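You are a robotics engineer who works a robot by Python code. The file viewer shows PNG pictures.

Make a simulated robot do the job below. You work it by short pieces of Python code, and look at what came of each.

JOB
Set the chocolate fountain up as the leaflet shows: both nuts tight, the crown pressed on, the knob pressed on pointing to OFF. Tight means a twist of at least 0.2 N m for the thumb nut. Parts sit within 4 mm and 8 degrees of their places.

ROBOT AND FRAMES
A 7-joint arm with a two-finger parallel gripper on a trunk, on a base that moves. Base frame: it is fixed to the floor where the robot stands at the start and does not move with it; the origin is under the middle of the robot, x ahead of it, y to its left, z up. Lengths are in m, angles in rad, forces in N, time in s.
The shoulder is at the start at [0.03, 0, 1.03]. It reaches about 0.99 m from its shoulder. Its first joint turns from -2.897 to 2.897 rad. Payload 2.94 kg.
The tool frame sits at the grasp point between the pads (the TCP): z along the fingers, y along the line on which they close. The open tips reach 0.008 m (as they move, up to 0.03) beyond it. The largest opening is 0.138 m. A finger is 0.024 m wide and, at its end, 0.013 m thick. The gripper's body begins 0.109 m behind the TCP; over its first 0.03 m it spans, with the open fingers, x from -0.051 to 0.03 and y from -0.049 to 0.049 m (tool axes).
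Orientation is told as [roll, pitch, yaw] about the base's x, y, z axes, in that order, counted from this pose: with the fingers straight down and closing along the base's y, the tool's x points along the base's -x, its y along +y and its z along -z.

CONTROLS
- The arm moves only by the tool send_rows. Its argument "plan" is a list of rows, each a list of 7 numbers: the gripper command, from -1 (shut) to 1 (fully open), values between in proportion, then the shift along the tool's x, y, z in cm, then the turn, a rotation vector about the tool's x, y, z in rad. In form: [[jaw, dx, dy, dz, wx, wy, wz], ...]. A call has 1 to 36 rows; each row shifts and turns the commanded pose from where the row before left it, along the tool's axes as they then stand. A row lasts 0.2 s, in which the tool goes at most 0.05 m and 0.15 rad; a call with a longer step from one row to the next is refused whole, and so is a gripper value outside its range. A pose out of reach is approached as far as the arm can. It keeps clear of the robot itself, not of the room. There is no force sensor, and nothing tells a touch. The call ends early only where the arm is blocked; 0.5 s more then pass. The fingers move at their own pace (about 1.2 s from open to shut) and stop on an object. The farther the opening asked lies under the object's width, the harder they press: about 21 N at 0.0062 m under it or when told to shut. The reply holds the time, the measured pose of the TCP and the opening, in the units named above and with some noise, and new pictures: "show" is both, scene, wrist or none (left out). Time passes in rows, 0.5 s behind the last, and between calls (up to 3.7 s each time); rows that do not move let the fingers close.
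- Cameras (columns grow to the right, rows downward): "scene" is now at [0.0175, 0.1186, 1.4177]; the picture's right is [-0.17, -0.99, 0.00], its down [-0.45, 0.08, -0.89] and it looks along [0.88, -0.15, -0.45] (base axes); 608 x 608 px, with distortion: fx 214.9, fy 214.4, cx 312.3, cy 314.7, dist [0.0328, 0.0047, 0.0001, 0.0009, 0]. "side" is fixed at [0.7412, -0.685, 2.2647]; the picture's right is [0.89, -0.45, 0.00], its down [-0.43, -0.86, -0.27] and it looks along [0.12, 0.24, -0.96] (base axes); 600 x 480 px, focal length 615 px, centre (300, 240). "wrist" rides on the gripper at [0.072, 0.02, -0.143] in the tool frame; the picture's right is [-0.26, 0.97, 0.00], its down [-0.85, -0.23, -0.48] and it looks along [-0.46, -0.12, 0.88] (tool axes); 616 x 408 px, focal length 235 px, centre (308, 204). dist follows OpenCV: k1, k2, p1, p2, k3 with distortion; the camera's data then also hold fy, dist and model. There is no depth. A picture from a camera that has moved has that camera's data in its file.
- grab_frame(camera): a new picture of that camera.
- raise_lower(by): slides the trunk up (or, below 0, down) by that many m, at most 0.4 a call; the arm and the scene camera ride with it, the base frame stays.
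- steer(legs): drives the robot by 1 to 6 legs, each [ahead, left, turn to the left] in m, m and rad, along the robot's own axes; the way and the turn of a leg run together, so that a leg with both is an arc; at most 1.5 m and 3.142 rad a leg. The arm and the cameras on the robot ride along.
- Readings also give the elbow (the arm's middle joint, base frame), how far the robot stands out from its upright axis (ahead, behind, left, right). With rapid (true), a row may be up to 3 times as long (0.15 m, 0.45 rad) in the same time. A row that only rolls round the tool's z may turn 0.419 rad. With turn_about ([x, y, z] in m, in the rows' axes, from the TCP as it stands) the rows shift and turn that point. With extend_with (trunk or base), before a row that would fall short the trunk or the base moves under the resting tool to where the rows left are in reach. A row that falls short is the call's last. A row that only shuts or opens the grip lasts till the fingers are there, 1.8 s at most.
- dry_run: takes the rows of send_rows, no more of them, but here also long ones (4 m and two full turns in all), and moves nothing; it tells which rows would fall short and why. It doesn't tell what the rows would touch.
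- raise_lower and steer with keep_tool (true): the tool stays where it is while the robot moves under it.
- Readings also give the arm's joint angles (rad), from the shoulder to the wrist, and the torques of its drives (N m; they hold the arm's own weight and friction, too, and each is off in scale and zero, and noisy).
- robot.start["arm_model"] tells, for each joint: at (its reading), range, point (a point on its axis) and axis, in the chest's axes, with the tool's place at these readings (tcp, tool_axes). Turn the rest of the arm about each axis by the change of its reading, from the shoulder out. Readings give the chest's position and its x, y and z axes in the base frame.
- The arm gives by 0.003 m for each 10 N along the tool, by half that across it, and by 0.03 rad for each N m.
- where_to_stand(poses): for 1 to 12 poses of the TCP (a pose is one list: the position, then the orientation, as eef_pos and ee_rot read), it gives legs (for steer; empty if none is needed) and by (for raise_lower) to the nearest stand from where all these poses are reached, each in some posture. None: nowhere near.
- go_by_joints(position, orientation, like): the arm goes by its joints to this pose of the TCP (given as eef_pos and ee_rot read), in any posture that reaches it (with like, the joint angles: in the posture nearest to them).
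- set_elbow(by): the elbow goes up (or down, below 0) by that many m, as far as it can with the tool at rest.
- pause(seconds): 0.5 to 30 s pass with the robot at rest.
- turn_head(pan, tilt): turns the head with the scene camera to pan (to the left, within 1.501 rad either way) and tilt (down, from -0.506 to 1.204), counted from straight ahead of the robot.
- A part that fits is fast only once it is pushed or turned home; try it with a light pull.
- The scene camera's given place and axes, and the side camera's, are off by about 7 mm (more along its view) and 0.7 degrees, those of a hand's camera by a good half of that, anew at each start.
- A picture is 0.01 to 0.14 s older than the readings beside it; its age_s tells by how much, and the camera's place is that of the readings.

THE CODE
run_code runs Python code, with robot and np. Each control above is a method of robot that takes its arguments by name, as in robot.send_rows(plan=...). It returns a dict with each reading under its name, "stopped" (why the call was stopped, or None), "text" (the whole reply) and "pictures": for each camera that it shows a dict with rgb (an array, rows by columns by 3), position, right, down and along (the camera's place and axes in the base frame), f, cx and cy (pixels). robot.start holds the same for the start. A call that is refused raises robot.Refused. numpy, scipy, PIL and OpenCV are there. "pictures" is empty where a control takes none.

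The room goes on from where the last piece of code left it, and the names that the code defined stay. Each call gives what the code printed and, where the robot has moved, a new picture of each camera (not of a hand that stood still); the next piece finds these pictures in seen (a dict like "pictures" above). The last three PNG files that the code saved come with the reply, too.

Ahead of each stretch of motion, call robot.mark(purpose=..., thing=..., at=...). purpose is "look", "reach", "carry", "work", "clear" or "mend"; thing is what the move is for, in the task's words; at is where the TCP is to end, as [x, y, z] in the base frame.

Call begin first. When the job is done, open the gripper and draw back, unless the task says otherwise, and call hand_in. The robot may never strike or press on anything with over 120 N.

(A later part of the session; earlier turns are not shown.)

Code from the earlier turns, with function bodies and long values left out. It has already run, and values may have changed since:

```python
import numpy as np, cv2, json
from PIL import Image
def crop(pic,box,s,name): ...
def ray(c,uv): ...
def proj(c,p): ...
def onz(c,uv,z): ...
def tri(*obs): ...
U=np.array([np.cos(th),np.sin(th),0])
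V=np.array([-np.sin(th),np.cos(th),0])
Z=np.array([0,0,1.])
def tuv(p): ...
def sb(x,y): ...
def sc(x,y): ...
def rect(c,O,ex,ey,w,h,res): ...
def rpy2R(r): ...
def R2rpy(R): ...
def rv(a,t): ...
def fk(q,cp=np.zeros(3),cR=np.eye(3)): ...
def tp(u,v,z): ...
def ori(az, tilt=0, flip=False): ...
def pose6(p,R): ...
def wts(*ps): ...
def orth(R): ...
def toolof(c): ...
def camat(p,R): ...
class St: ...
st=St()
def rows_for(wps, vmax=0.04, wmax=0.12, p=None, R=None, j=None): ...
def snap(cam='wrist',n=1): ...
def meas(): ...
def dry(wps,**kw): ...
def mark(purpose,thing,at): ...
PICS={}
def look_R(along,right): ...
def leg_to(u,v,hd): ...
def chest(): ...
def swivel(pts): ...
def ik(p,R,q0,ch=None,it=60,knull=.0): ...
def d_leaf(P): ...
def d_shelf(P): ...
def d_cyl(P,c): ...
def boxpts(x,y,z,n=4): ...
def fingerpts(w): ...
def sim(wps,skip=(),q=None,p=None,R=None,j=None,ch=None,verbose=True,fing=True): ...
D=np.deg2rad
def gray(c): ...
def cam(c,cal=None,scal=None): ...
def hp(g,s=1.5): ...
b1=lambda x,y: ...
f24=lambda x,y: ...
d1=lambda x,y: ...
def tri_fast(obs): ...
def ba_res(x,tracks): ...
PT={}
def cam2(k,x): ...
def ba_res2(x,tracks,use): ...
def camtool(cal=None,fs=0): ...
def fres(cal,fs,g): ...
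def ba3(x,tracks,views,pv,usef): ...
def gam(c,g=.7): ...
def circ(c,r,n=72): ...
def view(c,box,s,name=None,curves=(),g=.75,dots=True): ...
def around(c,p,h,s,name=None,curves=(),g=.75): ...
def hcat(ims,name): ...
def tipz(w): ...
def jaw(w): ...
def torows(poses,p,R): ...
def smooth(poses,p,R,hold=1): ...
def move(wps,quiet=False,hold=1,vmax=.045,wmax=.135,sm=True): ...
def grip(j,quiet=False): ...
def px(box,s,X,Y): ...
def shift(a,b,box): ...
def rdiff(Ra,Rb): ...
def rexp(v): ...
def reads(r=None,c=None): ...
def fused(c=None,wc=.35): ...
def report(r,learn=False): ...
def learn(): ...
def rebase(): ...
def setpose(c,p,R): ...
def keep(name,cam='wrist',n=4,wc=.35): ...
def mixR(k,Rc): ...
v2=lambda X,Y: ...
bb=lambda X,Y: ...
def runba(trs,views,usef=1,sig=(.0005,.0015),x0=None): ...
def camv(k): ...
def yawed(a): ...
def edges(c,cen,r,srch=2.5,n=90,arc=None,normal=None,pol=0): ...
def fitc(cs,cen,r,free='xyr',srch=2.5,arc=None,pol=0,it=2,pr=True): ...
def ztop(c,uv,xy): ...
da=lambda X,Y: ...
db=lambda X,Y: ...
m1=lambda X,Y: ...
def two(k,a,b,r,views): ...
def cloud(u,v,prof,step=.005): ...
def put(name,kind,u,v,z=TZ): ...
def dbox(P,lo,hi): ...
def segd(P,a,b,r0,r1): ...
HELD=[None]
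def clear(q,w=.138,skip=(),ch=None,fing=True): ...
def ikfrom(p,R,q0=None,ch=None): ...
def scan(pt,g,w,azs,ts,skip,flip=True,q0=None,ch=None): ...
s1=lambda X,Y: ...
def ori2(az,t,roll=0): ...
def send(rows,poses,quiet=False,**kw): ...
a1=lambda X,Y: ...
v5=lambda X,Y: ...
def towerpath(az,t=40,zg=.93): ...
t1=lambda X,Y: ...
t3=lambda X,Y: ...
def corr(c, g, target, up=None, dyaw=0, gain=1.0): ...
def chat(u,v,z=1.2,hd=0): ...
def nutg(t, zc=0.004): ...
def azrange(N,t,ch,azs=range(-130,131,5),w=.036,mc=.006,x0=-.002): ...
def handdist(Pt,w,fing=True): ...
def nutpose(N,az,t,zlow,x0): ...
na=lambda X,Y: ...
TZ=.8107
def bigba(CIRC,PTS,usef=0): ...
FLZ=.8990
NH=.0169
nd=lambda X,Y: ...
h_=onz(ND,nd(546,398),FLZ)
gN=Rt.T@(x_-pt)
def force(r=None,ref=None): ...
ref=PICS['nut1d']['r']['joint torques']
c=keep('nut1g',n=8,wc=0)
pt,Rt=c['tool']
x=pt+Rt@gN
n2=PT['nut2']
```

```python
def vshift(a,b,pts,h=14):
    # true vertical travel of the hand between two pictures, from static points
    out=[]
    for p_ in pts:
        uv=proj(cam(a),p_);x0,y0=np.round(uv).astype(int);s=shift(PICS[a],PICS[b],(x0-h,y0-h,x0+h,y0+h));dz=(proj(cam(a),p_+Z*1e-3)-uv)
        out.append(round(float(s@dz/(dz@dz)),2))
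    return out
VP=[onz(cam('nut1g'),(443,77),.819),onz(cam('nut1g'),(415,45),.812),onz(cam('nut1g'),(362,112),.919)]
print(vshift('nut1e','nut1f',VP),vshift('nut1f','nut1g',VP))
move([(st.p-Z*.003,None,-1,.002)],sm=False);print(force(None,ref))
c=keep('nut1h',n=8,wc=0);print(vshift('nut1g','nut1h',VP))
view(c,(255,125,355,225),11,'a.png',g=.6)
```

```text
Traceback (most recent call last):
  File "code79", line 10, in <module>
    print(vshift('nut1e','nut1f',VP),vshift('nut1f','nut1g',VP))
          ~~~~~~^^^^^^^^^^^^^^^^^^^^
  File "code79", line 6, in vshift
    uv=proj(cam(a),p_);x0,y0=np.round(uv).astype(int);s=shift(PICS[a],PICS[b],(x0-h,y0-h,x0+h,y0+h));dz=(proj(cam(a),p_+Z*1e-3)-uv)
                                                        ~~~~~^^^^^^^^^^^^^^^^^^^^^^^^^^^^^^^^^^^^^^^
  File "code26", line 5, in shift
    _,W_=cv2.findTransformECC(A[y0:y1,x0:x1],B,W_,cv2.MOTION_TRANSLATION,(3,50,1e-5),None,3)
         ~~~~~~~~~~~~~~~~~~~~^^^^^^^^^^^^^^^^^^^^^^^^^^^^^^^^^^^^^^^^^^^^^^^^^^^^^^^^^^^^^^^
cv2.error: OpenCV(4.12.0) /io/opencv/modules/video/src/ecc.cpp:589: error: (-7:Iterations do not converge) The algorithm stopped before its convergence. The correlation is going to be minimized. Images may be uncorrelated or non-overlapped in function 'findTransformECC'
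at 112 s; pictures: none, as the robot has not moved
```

```python
def shift(a,b,box,m=8):
    x0,y0,x1,y1=[int(v) for v in box];A=np.sqrt(gray(a).astype(np.float32));B=np.sqrt(gray(b).astype(np.float32))
    Bp=np.pad(B,m+2,mode='edge');up=lambda I:cv2.resize(I,None,fx=4,fy=4,interpolation=cv2.INTER_CUBIC)
    M=cv2.matchTemplate(up(Bp[y0+2:y1+2*m+2,x0+2:x1+2*m+2]),up(A[y0:y1,x0:x1]),cv2.TM_CCOEFF_NORMED);_,mx,_,(i,j)=cv2.minMaxLoc(M)
    if not(0<i<M.shape[1]-1 and 0<j<M.shape[0]-1): return np.array([np.nan,np.nan])
    di=.5*(M[j,i-1]-M[j,i+1])/(M[j,i-1]-2*M[j,i]+M[j,i+1]);dj=.5*(M[j-1,i]-M[j+1,i])/(M[j-1,i]-2*M[j,i]+M[j+1,i])
    return np.array([(i+di)/4-m,(j+dj)/4-m])
print(vshift('nut1e','nut1f',VP),vshift('nut1f','nut1g',VP))
move([(st.p-Z*.003,None,-1,.002)],sm=False);print(force(None,ref))
c=keep('nut1h',n=8,wc=0);print(vshift('nut1g','nut1h',VP))
view(c,(255,125,355,225),11,'a.png',g=.6)
```

```text
[4.0, 4.19, 4.01] [2.75, 3.02, 3.4]
t 113.0 tcp [ 0.9017 -0.3796  0.9381] err mm [-0.2  0.7  1.2] rot mrad [ 4. -2.  1.] w 0.026 
  q [-0.049, 1.234, 0.145, 0.719, 0.236, 1.012, -1.169] tau [0.72, -20.12, 0.47, -5.99, -0.27, -0.1, 0.06] chest z 1.1998
[-0.3  -0.32 -3.34 -0.39 -0.18 -0.19]
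[1.69, 1.67, 1.33]
at 113 s; pictures: scene, wrist, side, a.png
```

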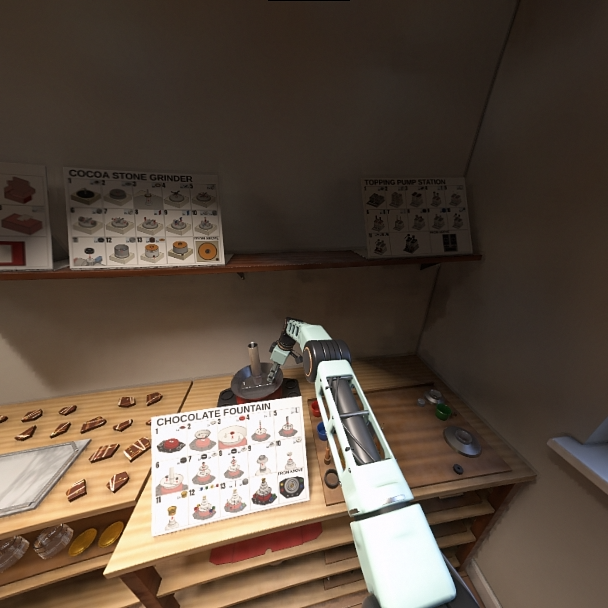

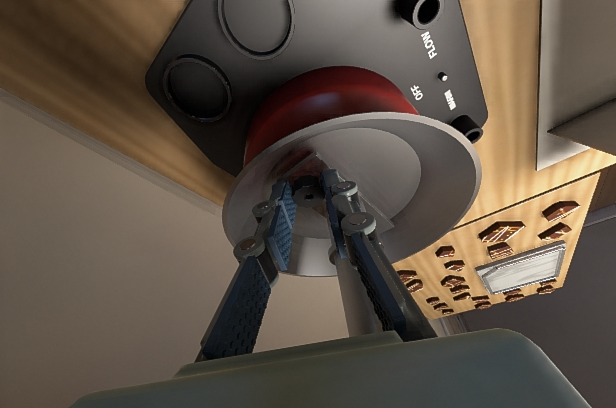

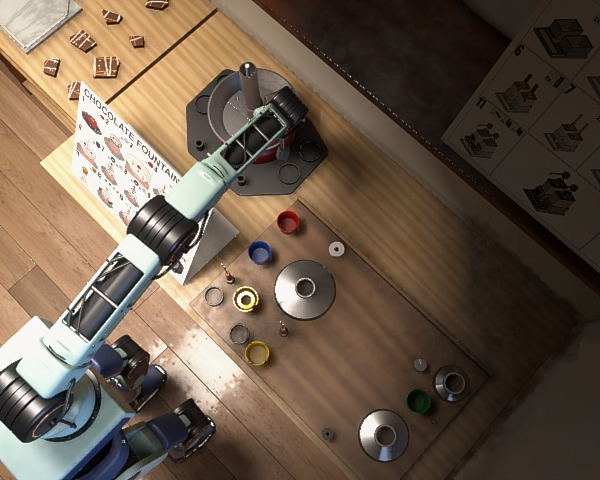

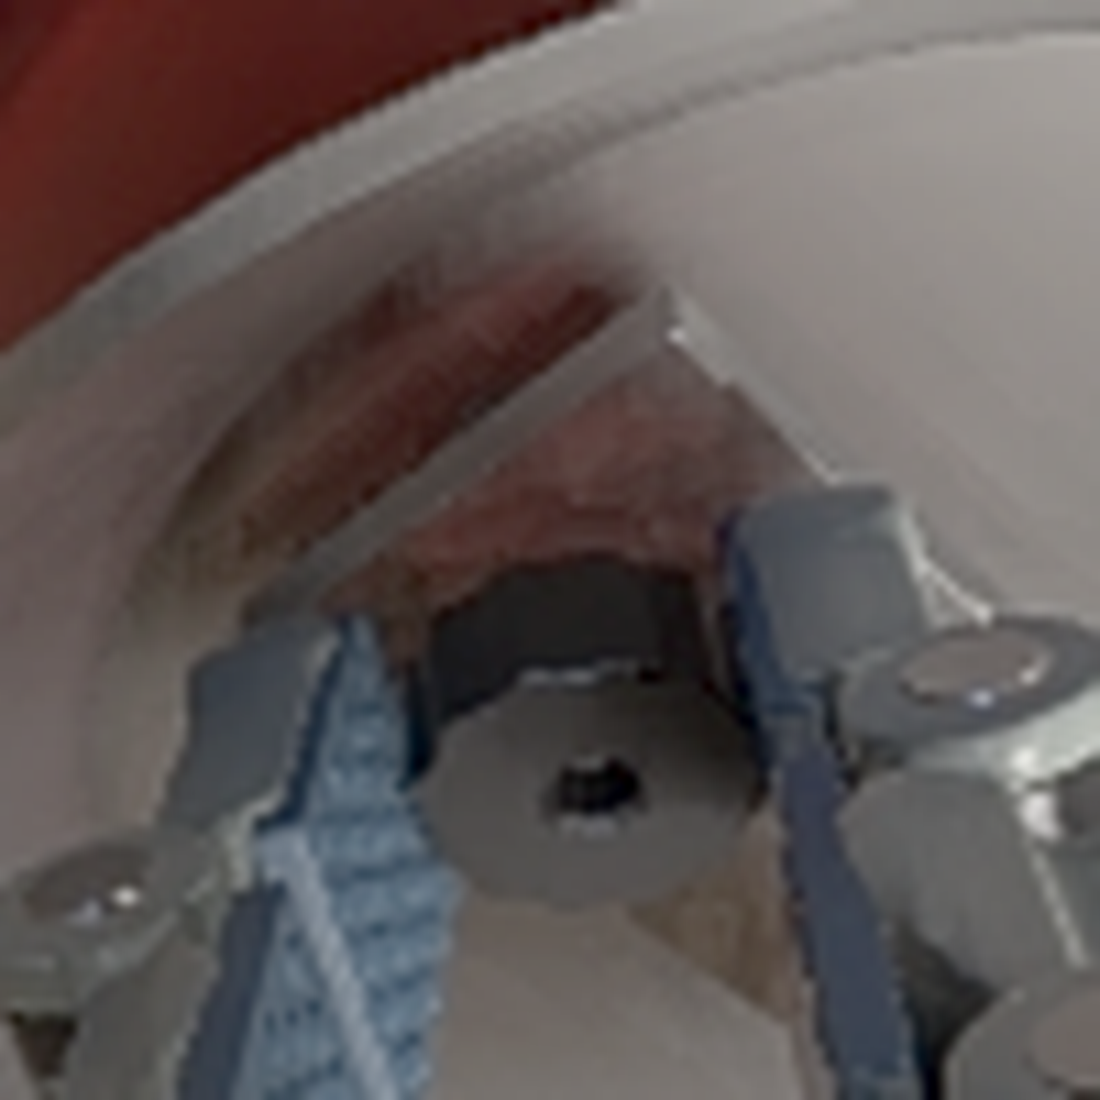

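```python
G,H=PICS['nut1g'],PICS['nut1h']
for nm,uv in dict(flangecorner=(316,153),rimL=(228,190),rimtop=(362,112),rimR=(480,175),tube=(348,310),ring=(200,62),knobshaft=(443,77),nut=(308,190),table=(520,232)).items():
    h=9;print(nm,shift(G,H,(uv[0]-h,uv[1]-h,uv[0]+h,uv[1]+h),4))
a=gray(G);b=gray(H);im=np.dstack([a,b,b]);crop(gam(im,.6),(200,80,500,345),4.3,'a.png')
```

```text
flangecorner [-0.1052  0.3584]
rimL [-0.2169 -0.0128]
rimtop [nan nan]
rimR [0.7833 0.807 ]
tube [-0.9948 -3.0197]
ring [-1.2757  0.2432]
knobshaft [0.7621 0.8576]
nut [0.1871 0.0831]
table [0.6574 0.477 ]
at 113 s; pictures: a.png
```

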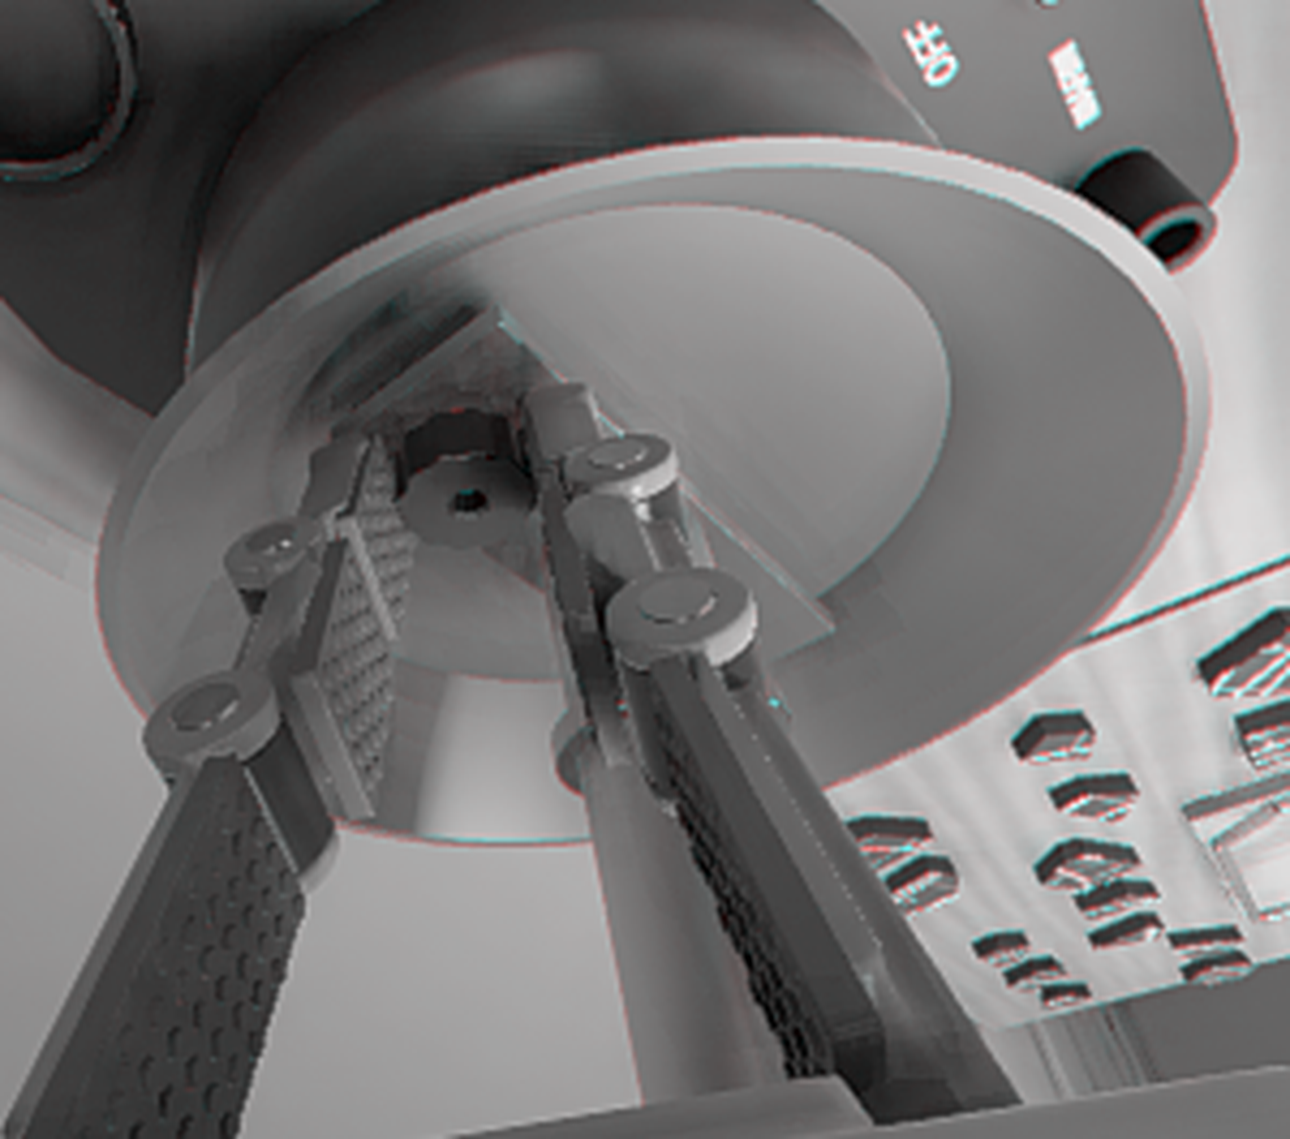

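```python
def arc(c,p,R,ang,dz=0,step=7.):
    n=max(1,int(np.ceil(abs(ang)/step)));o=[]
    for k in range(1,n+1):
        Rz=rv(Z,D(ang*k/n));o.append((c+Rz@(p-c)+Z*dz*k/n,Rz@R))
    return o
def azof(R): z=tuv(R[:,2]);return np.degrees(np.arctan2(z[1],z[0]))
cN=st.p+st.R@gN
wps=[(p,R,-1) for p,R in arc(cN,st.p,st.R,-40,.0002)]
HELD[0]=None;sim(wps,j=jaw(.031),skip=('studR','flange'))
mark('work','thumb nut',wps[-1][0])
move(wps);print(force(None,ref),azof(st.R))
c=keep('nut1i',n=8,wc=0);pt,Rt=c['tool'];print(tuv(pt+Rt@gN))
hcat([view(k,(265,140,355,225),8.5,None,g=.5) for k in['nut1h','nut1i']],'a.png')
```

```text
n 12 ikerr 0.0000 q [-0.25  1.05 -0.11  1.1   0.31  0.64 -0.45] limit margin 0.73 clear [((0.01, 11), 'tower'), ((0.018, 2), 'bowl'), ((0.044, 6), 'motor')]
t 114.9 tcp [ 0.8969 -0.3749  0.9379] err mm [ 1.6 -0.7  0.8] rot mrad [ 0. -5.  3.] w 0.026 
  q [-0.248, 1.045, -0.106, 1.101, 0.302, 0.637, -0.449] tau [1.74, -17.96, -1.38, -5.76, -0.2, 0.45, 0.13] chest z 1.1997
[ 0.44 -2.29 -4.26 -0.41  0.2  -0.26] 25.964367250030794
[ 0.9087 -0.3689  0.9178]
at 115 s; pictures: scene, wrist, side, a.png
```

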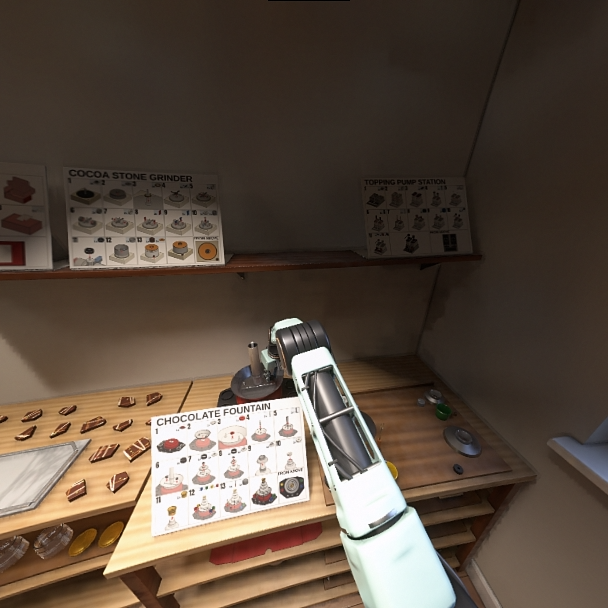

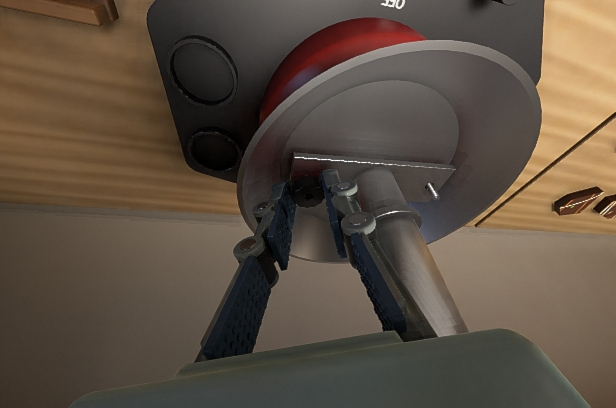

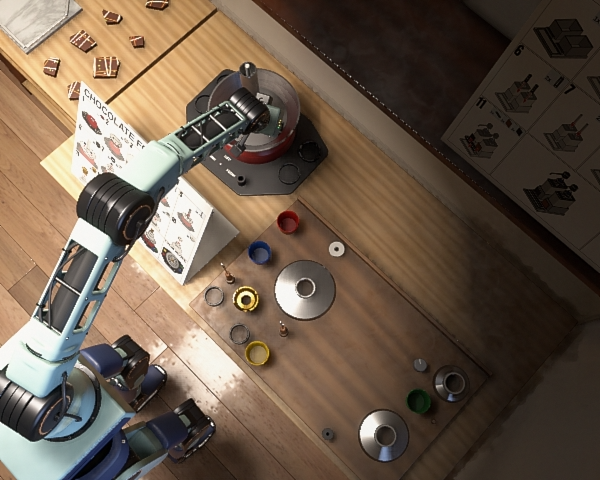

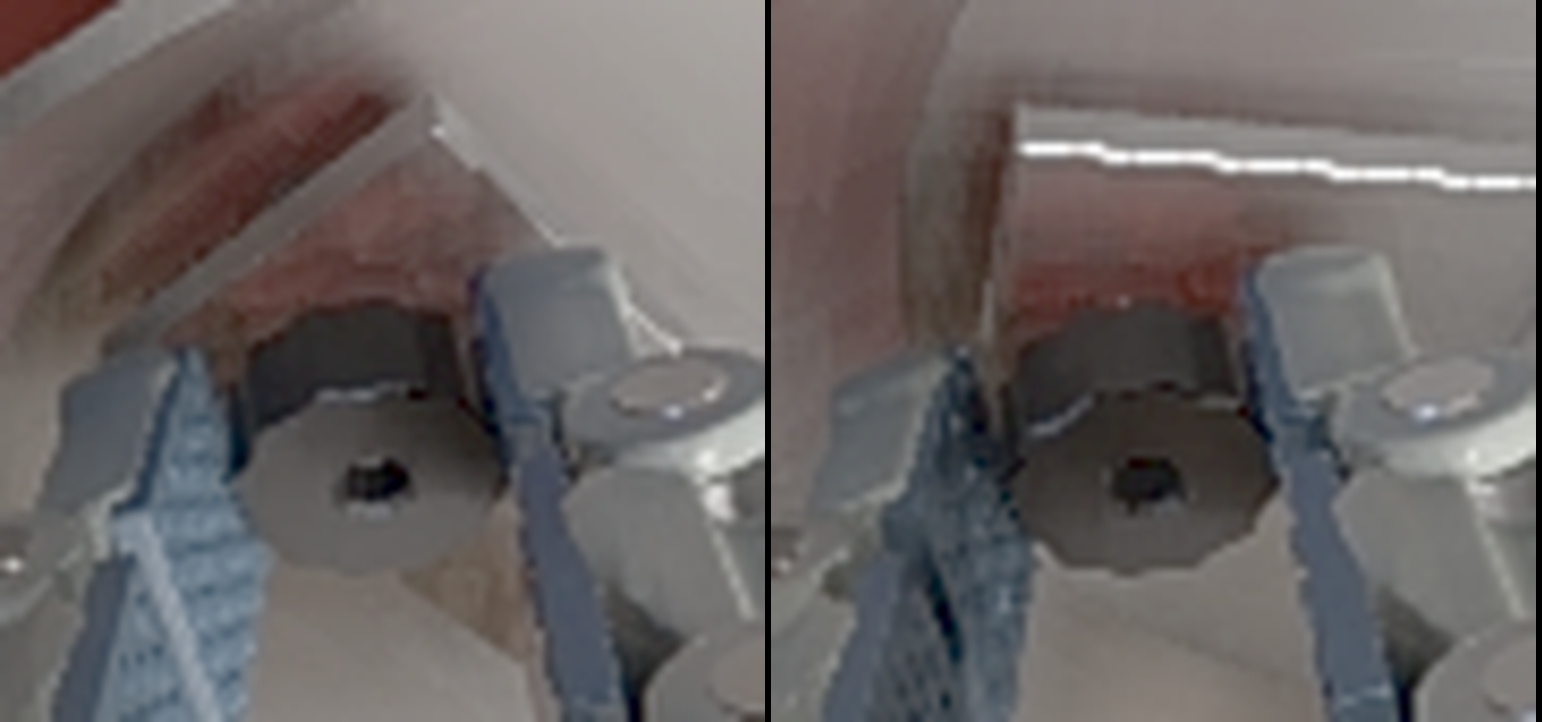

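```python
print(tuv(cN))
AXR=np.r_[cN[:2],0];jo=jaw(.0325);ZL=.903;X0=.001;TN=34
def nutarc(N,a0,a1,j,t0=TN,t1=TN,zl=None,dz=0,step=7.):
    zl=ZL if zl is None else zl
    n=max(1,int(np.ceil(abs(a1-a0)/step)));return [nutpose(N,a0+(a1-a0)*k/n,t0+(t1-t0)*k/n,zl+dz*k/n,X0)+(j,) for k in range(1,n+1)]
grip(jo);keep('nut1j')
wps=nutarc(AXR,26,78,jo,22,TN,ZL+.001)
sim(wps,skip=('studR','flange'));print(dry(wps))
move(wps);ref=st.last['joint torques']
c=keep('nut1k',n=8,wc=.5)
hcat([view(k,(265,140,355,225),8.5,None,[circ(AXR+Z*.918,.013,24),circ(AXR+Z*.918,.0035,12)],g=.5) for k in['nut1j','nut1k']],'a.png')
```

```text
[ 0.907  -0.3682  0.9168]
t 115.7 tcp [ 0.8959 -0.3757  0.9358] err mm [ 0.6 -1.6 -1.3] rot mrad [ 1. -0.  1.] w 0.0321 
  q [-0.248, 1.047, -0.106, 1.103, 0.304, 0.639, -0.447] tau [0.18, -20.42, -0.34, -7.79, 0.03, -0.3, 0.03] chest z 1.1997
n 16 ikerr 0.0000 q [ 0.09  1.35  0.37  0.61  0.25  1.1  -1.49] limit margin 0.57 clear [((0.006, 0), 'tower'), ((0.007, 0), 'bowl'), ((0.037, 0), 'motor')]
('every row is in reach', 8)
t 118.0 tcp [ 0.904  -0.3844  0.9349] err mm [ 0.4 -0.6 -0.7] rot mrad [-3.  2.  2.] w 0.0321 
  q [0.094, 1.351, 0.377, 0.599, 0.237, 1.103, -1.482] tau [-0.29, -22.54, 3.33, -6.82, 0.69, 0.08, 0.08] chest z 1.1997
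at 118 s; pictures: scene, wrist, side, a.png
```

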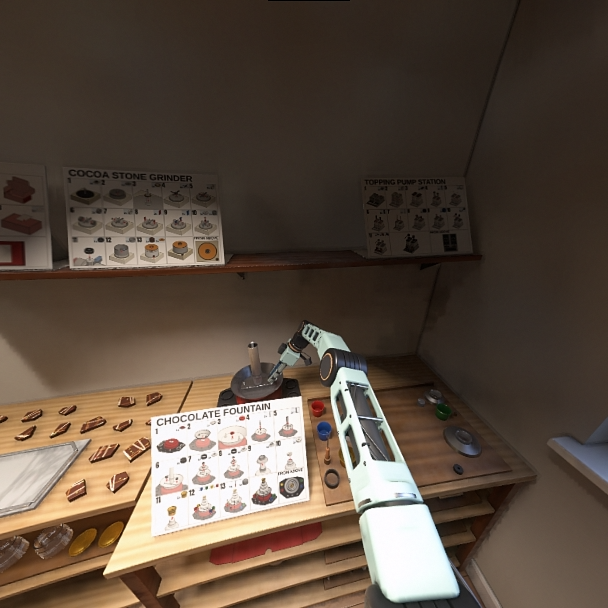

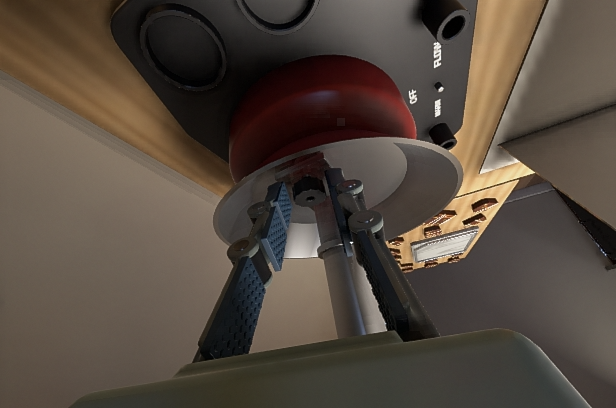

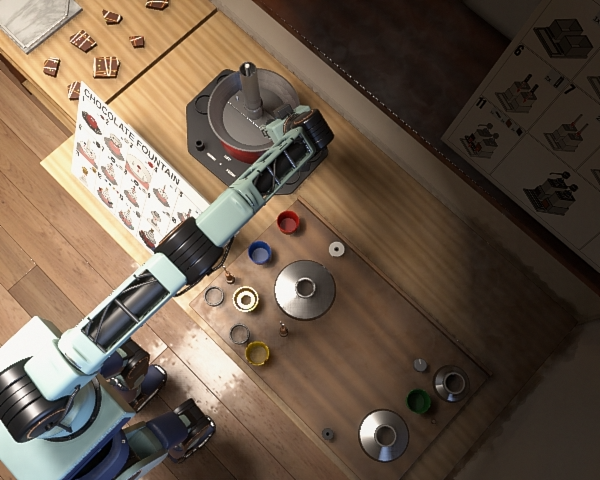

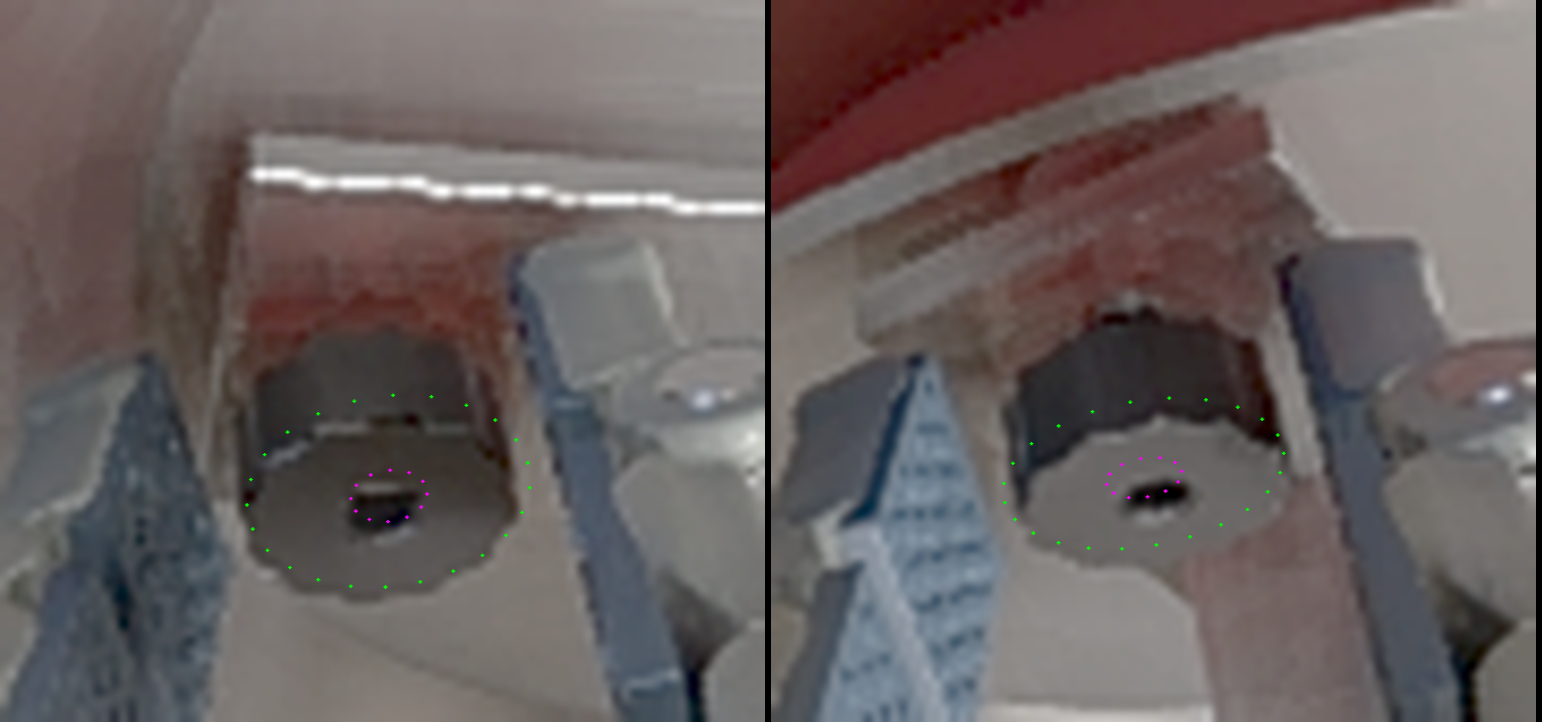

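```python
def camcmd(k): 
    c=dict(PICS[k]);setpose(c,*c['cmd']);return cam(c)
nk=lambda X,Y:px((265,140),8.5,X,Y)
oj,ok=nk(381,511),nk(1156-771,494)
for f in(cam,camcmd):
    p_=tri_fast([(f('nut1j'),oj),(f('nut1k'),ok)]);print(tuv(p_),proj(f('nut1j'),p_)-oj,proj(f('nut1k'),p_)-ok)
AXR=np.r_[p_[:2],0]
def stroke(N,a0,a1,dz=0,name=None):
    grip(-1,quiet=True)
    move(nutarc(N,a0,a1,-1,dz=dz),quiet=True)
    r=st.last;c=keep(name,n=6,wc=.3)
    print(name,'w',r['width'],'tau',r['joint torques'],'rot err',np.round(tuv(rdiff(st.R,fused(wc=0)[1]))*1e3))
ZL=.904
move([nutpose(AXR,78,TN,ZL,X0)+(jo,)],quiet=True,sm=False,hold=0);keep('r2a')
stroke(AXR,78,22,-.0003,'r2b')
grip(jo);keep('r2c',n=8)
hcat([view(k,(275,155,345,220),7.5,None,[circ(AXR+Z*p_[2],.0035,12)],g=.5) for k in['r2a','r2b','r2c']],'a.png')
```

```text
[ 0.9057 -0.3696  0.921 ] [-0.0207 -0.108 ] [-0.0373  0.1028]
[ 0.906  -0.3684  0.921 ] [-0.0601 -0.3212] [-0.1121  0.3054]
r2b w 0.0249 tau [-0.31, -18.67, 1.17, -6.15, -0.01, 0.35, 0.04] rot err [-3. -2. -3.]
t 122.1 tcp [ 0.8915 -0.3749  0.9344] err mm [ 0.3 -0.5 -0.9] rot mrad [-3. -2. -2.] w 0.0324 
  q [-0.213, 0.949, -0.03, 1.401, 0.527, 0.236, -0.653] tau [0.46, -19.45, 0.29, -7.41, -0.04, -0.46, 0.04] chest z 1.1997
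at 122 s; pictures: scene, wrist, side, a.png
```

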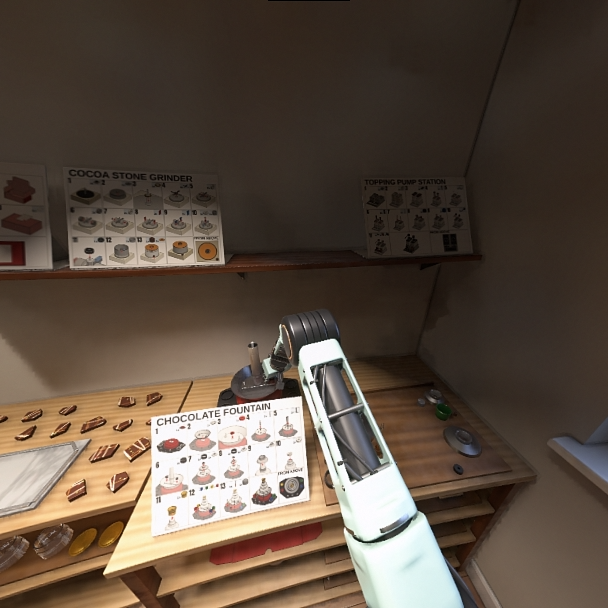

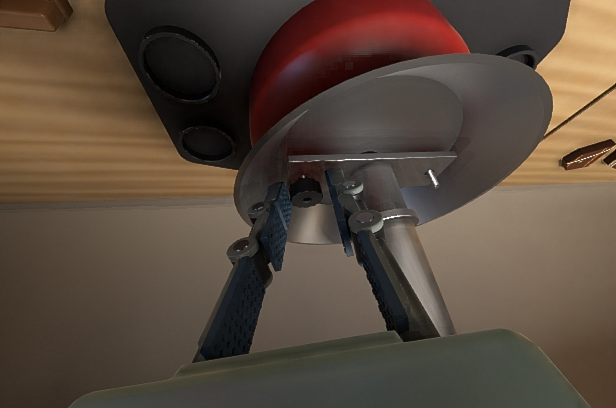

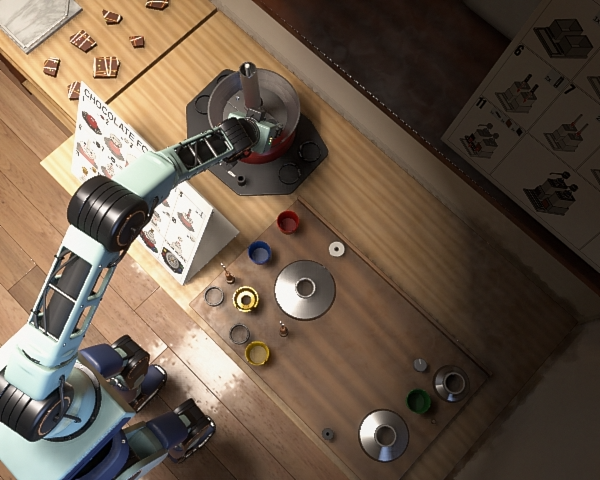

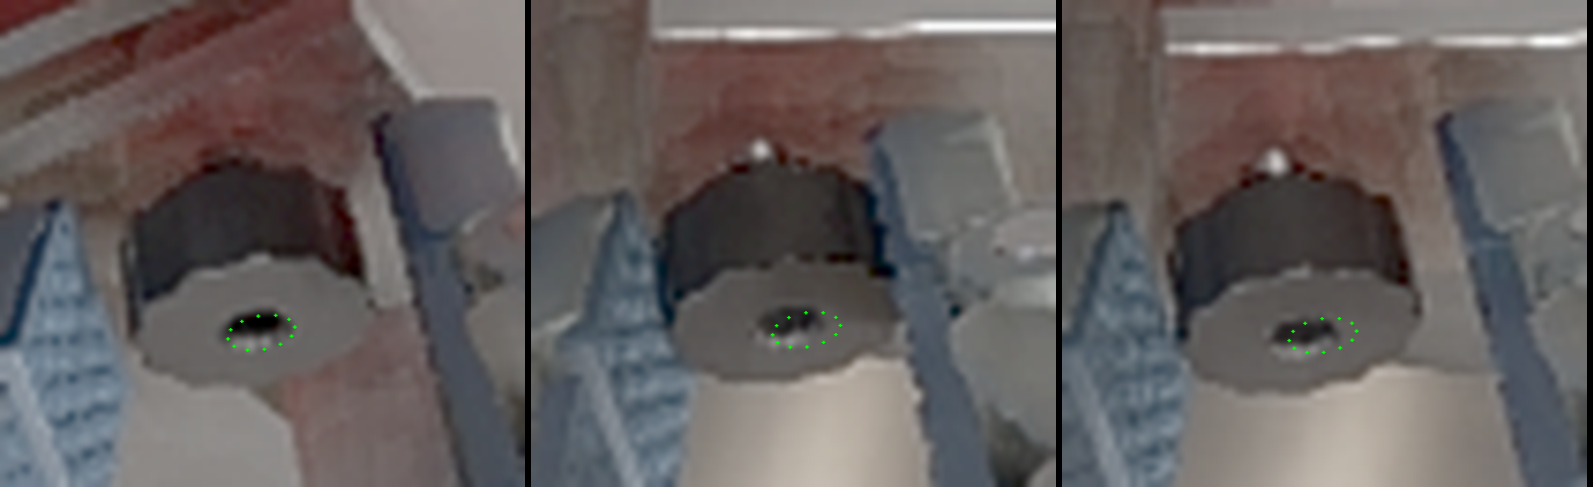

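```python
AXR=AXR+tp(.0002,-.0011,0)
def gapof(k,ref='r2c'):
    a=shift(PICS[ref],PICS[k],(298,192,316,205),5);b=shift(PICS[ref],PICS[k],(283,151,330,167),5);return np.round(a-b,2)
ks=['r2c']
for i in(3,4):
    move(nutarc(AXR,22,78,jo),quiet=True,hold=0);keep('r%da'%i)
    stroke(AXR,78,22,-.0003,'r%db'%i)
    grip(jo,quiet=True);keep('r%dc'%i,n=8);ks.append('r%dc'%i);print(gapof(ks[-1]),st.last['joint torques'])
hcat([view(k,(275,150,345,220),7.5,None,[circ(AXR+Z*p_[2],.0035,12)],g=.5) for k in ks],'a.png')
```

```text
r3b w 0.0261 tau [0.09, -17.37, 0.62, -5.18, -0.01, 0.12, 0.07] rot err [-3. -3.  0.]
[0.95 0.01] [0.46, -20.19, 0.66, -6.9, -0.03, -0.7, 0.01]
r4b w 0.0247 tau [-0.1, -19.97, -0.12, -6.72, 0.01, -0.77, 0.07] rot err [-3. -1.  1.]
[ 0.2  -0.23] [-0.03, -19.89, 0.28, -6.61, -0.05, -0.63, 0.02]
at 134 s; pictures: scene, wrist, side, a.png
```

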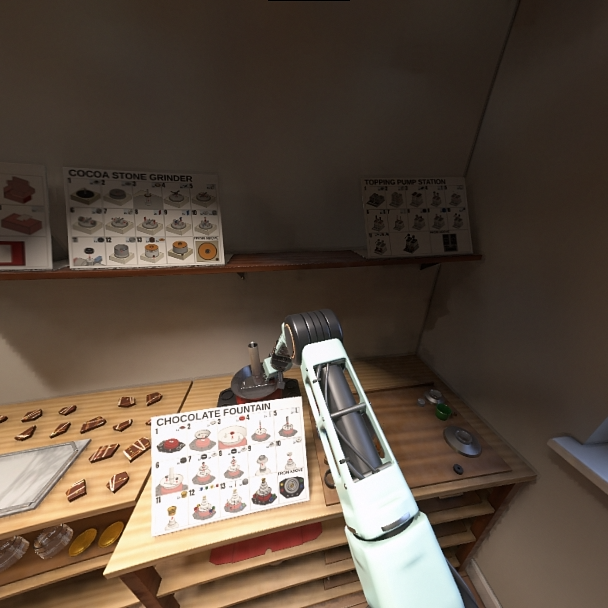

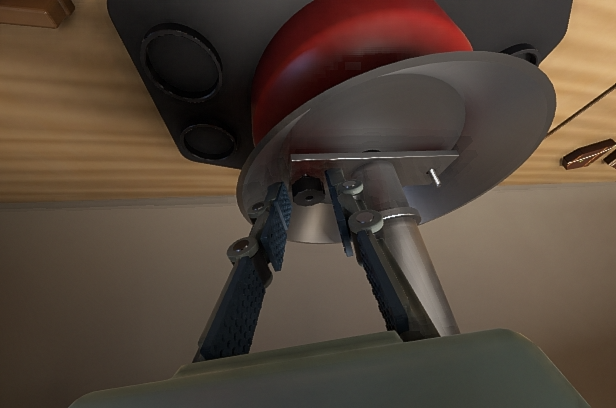

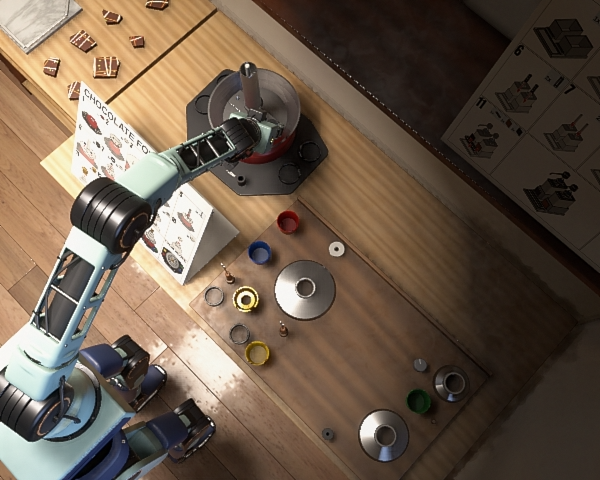

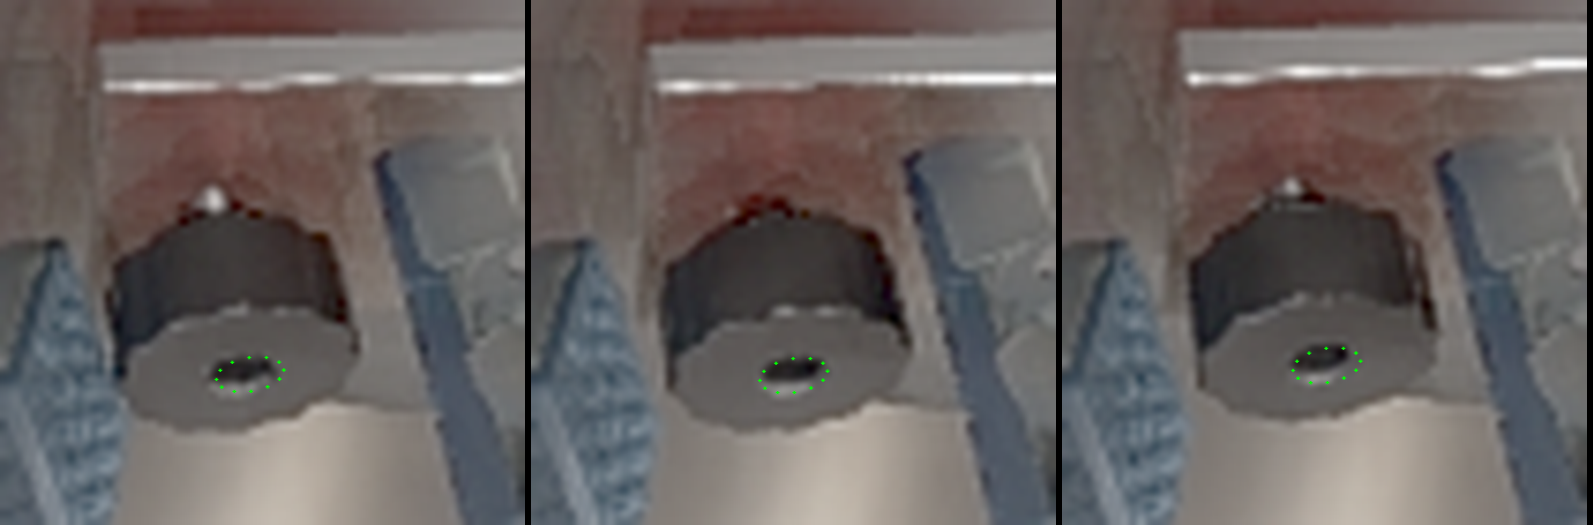

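```python
move(nutarc(AXR,22,78,jo),quiet=True,hold=0);keep('r5a')
grip(-1,quiet=True)
move([nutpose(AXR,78,TN,ZL-.0012,X0)+(-1,)]+nutarc(AXR,78,22,-1,zl=ZL-.0012,dz=-.0004));keep('r5b',n=8)
move([nutpose(AXR,22,TN,ZL+.0012,X0)+(-1,)],sm=False);keep('r5p',n=8)
ref=PICS['r4c']['r']['joint torques'];print(force(PICS['r5b']['r'],ref),force(None,ref))
print(gapof('r5b'),gapof('r5p'))
for nm,uv in dict(flangecorner=(292,158),flangeR=(452,156),ring=(215,92),nut=(308,196),holder=(520,52)).items():
    h=9;print(nm,shift(PICS['r5b'],PICS['r5p'],(uv[0]-h,uv[1]-h,uv[0]+h,uv[1]+h),6))
hcat([view(k,(275,145,345,220),7.5,None,[],g=.5) for k in['r4c','r5b','r5p']],'a.png')
```

```text
t 140.3 tcp [ 0.893  -0.3754  0.9339] err mm [ 1.7  0.  -0.1] rot mrad [-5. -3.  0.] w 0.0261 
  q [-0.185, 0.951, 0.01, 1.396, 0.426, 0.227, -0.579] tau [0.47, -19.26, 0.13, -6.71, -0.16, -0.38, 0.04] chest z 1.1997
t 140.9 tcp [ 0.8927 -0.3754  0.934 ] err mm [ 1.4  0.1 -2.8] rot mrad [-6. -0.  3.] w 0.0261 
  q [-0.187, 0.949, 0.007, 1.396, 0.424, 0.232, -0.578] tau [-0.26, -22.49, -0.12, -8.4, -0.07, -1.14, 0.08] chest z 1.1996
[ 0.79 -0.48 -0.39  0.04  0.34  0.11] [ 0.59  0.28  3.63 -0.24  0.13 -0.17]
[ 0.21 -0.23] [ 0.2  -0.17]
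flangecorner [0.1183 0.0115]
flangeR [-0.0217  0.0453]
ring [0.2094 0.1884]
nut [-0.0479  0.0207]
holder [-0.3924  0.9665]
at 141 s; pictures: scene, wrist, side, a.png
```

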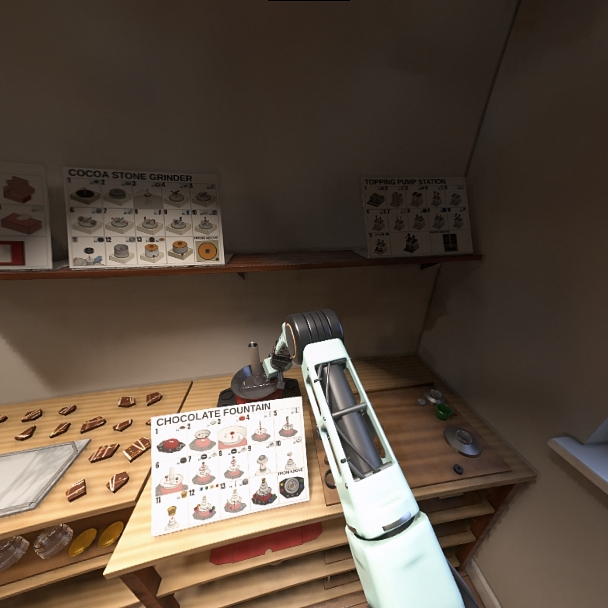

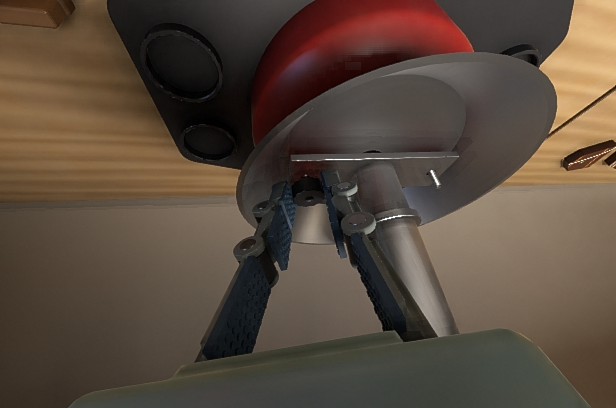

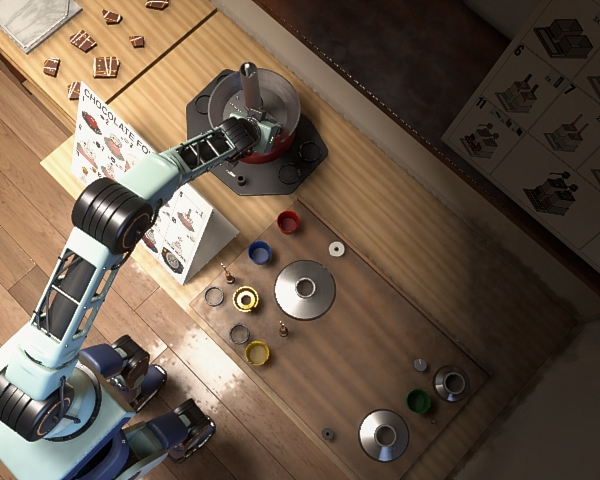

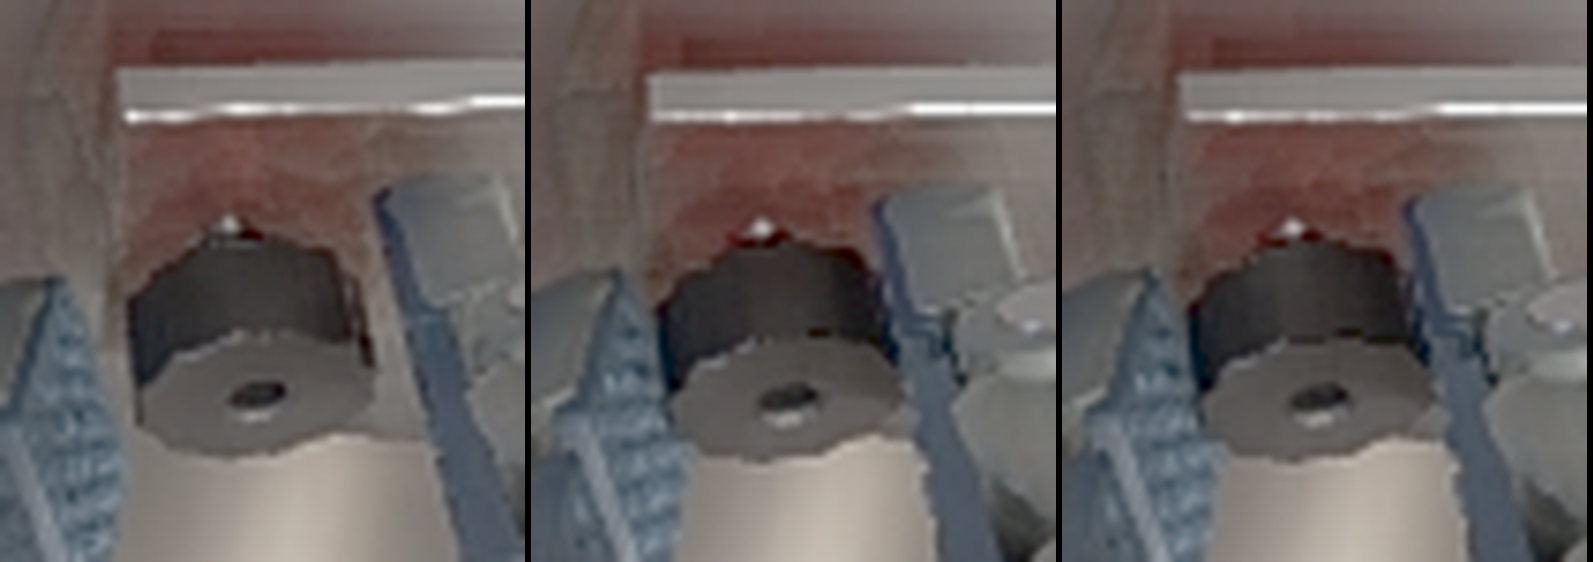

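```python
def topdown(k,cen,half=.018,res=.00012,g=.5):
    cc=cam(k);xs=np.arange(-half,half,res);X,Y=np.meshgrid(xs,xs)
    pts=cen-X[...,None]*V-Y[...,None]*U;uv=proj(cc,pts.reshape(-1,3)).reshape(X.shape+(2,)).astype(np.float32)
    im=cv2.remap(gam(cc,g),uv[...,0],uv[...,1],cv2.INTER_CUBIC).astype(float)
    lo,hi=np.percentile(im,[2,90]);return np.clip((im-lo)/(hi-lo)*235,0,255).astype(np.uint8)
def holepos(k,z=.9208):
    s=shift(PICS['r4c'],PICS[k],(299,192,319,204),7);return onz(cam(k),np.array(px((275,145),7.5,258,400))+s,z)
ks=['r2a','r2c','r3a','r3c','r4a','r4c','r5a','r5b'];ims=[]
for k in ks:
    ce=holepos(k);im=topdown(k,ce);n=im.shape[0]//2
    for a in range(0,360,30): cv2.line(im,(int(n+np.cos(D(a))*118),int(n+np.sin(D(a))*118)),(int(n+np.cos(D(a))*135),int(n+np.sin(D(a))*135)),(0,255,0),1)
    cv2.putText(im,k,(5,20),0,.7,(255,255,0),2);ims.append(im);print(k,tuv(ce))
Image.fromarray(cv2.resize(np.vstack([np.hstack(ims[:4]),np.hstack(ims[4:])]),None,fx=1.3,fy=1.3)).save('a.png')
```

```text
r2a [ 0.9063 -0.3691  0.9208]
r2c [ 0.9063 -0.3704  0.9208]
r3a [ 0.9059 -0.3703  0.9208]
r3c [ 0.9061 -0.3696  0.9208]
r4a [ 0.9071 -0.3706  0.9208]
r4c [ 0.9058 -0.3703  0.9208]
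r5a [ 0.9069 -0.3709  0.9208]
r5b [ 0.9045 -0.3701  0.9208]
at 141 s; pictures: a.png
```

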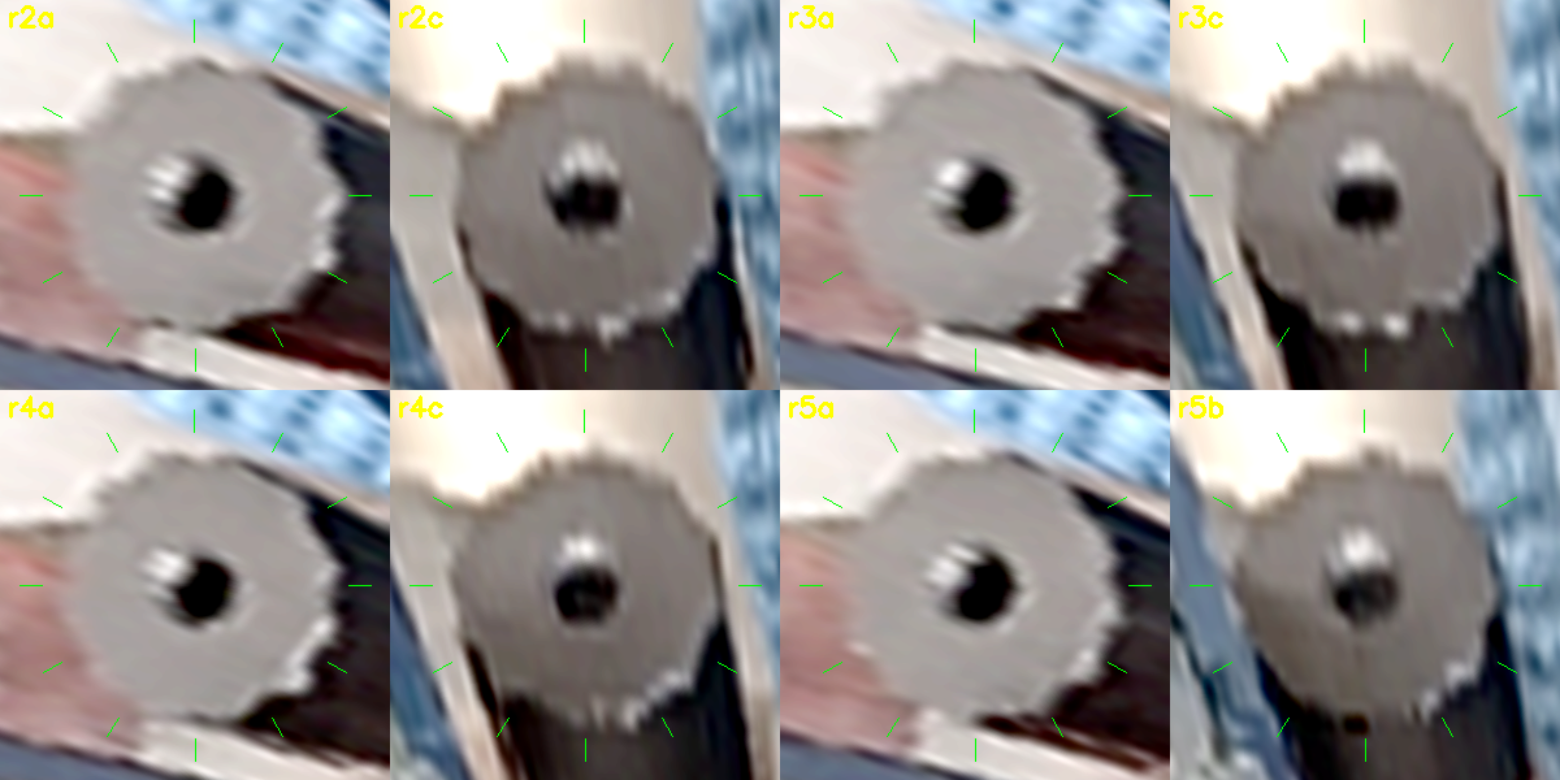

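```python
def seg(wps,p,R,j,hold=1):
    _,poses=rows_for(wps,vmax=.045,wmax=.149,p=p,R=R,j=j);return smooth(poses,p,R,hold)
def cycle(N,aS,aE,name,dz=-.0002):
    # from the stroke's end, gripping: let go, wind back, grip, turn
    P_=[(st.p,st.R,jo)]
    P_+=seg(nutarc(N,aE,aS,jo,step=8.45),st.p,st.R,jo,0)
    P_+=[(P_[-1][0],P_[-1][1],jo),(P_[-1][0],P_[-1][1],-1)]
    P_+=seg(nutarc(N,aS,aE,-1,dz=dz,step=8.45),P_[-1][0],P_[-1][1],-1,0)
    r=send(torows(P_,st.p,st.R),P_,quiet=True);keep(name,n=6,wc=.3)
    print(name,'t',r['t'],'w',r['width'],'tau',r['joint torques'],'gap',gapof(name))
    return r
ZL=.9035;ks=[];ns=5
for i in range(5):
    ns+=1;r=cycle(AXR,79,22 if i==0 else 20.5,'r%db'%ns) if i else cycle(AXR,79,20.5,'r%db'%ns);ks.append('r%db'%ns)
    if abs(r['joint torques'][6])>.22: break
hcat([view(k,(280,145,340,220),5,None,[],g=.5) for k in ks],'a.png')
```

```text
r6b t 146.0 w 0.0248 tau [1.41, -19.56, -0.3, -6.06, -0.08, -0.68, 0.03] gap [ 0.53 -0.41]
r7b t 151.3 w 0.026 tau [0.32, -19.68, -0.12, -6.37, 0.05, -0.67, 0.14] gap [ 0.26 -0.75]
r8b t 156.7 w 0.0256 tau [1.48, -21.16, -0.94, -7.14, 0.02, -1.12, 0.07] gap [ 0.92 -0.82]
r9b t 162.7 w 0.0251 tau [0.28, -21.71, 0.87, -7.31, -0.02, -0.93, -0.01] gap [ 1.51 -0.95]
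r10b t 167.8 w 0.0259 tau [1.47, -21.5, -1.1, -7.83, 0.01, -1.4, 0.15] gap [ 1.07 -1.25]
at 168 s; pictures: scene, wrist, side, a.png
```

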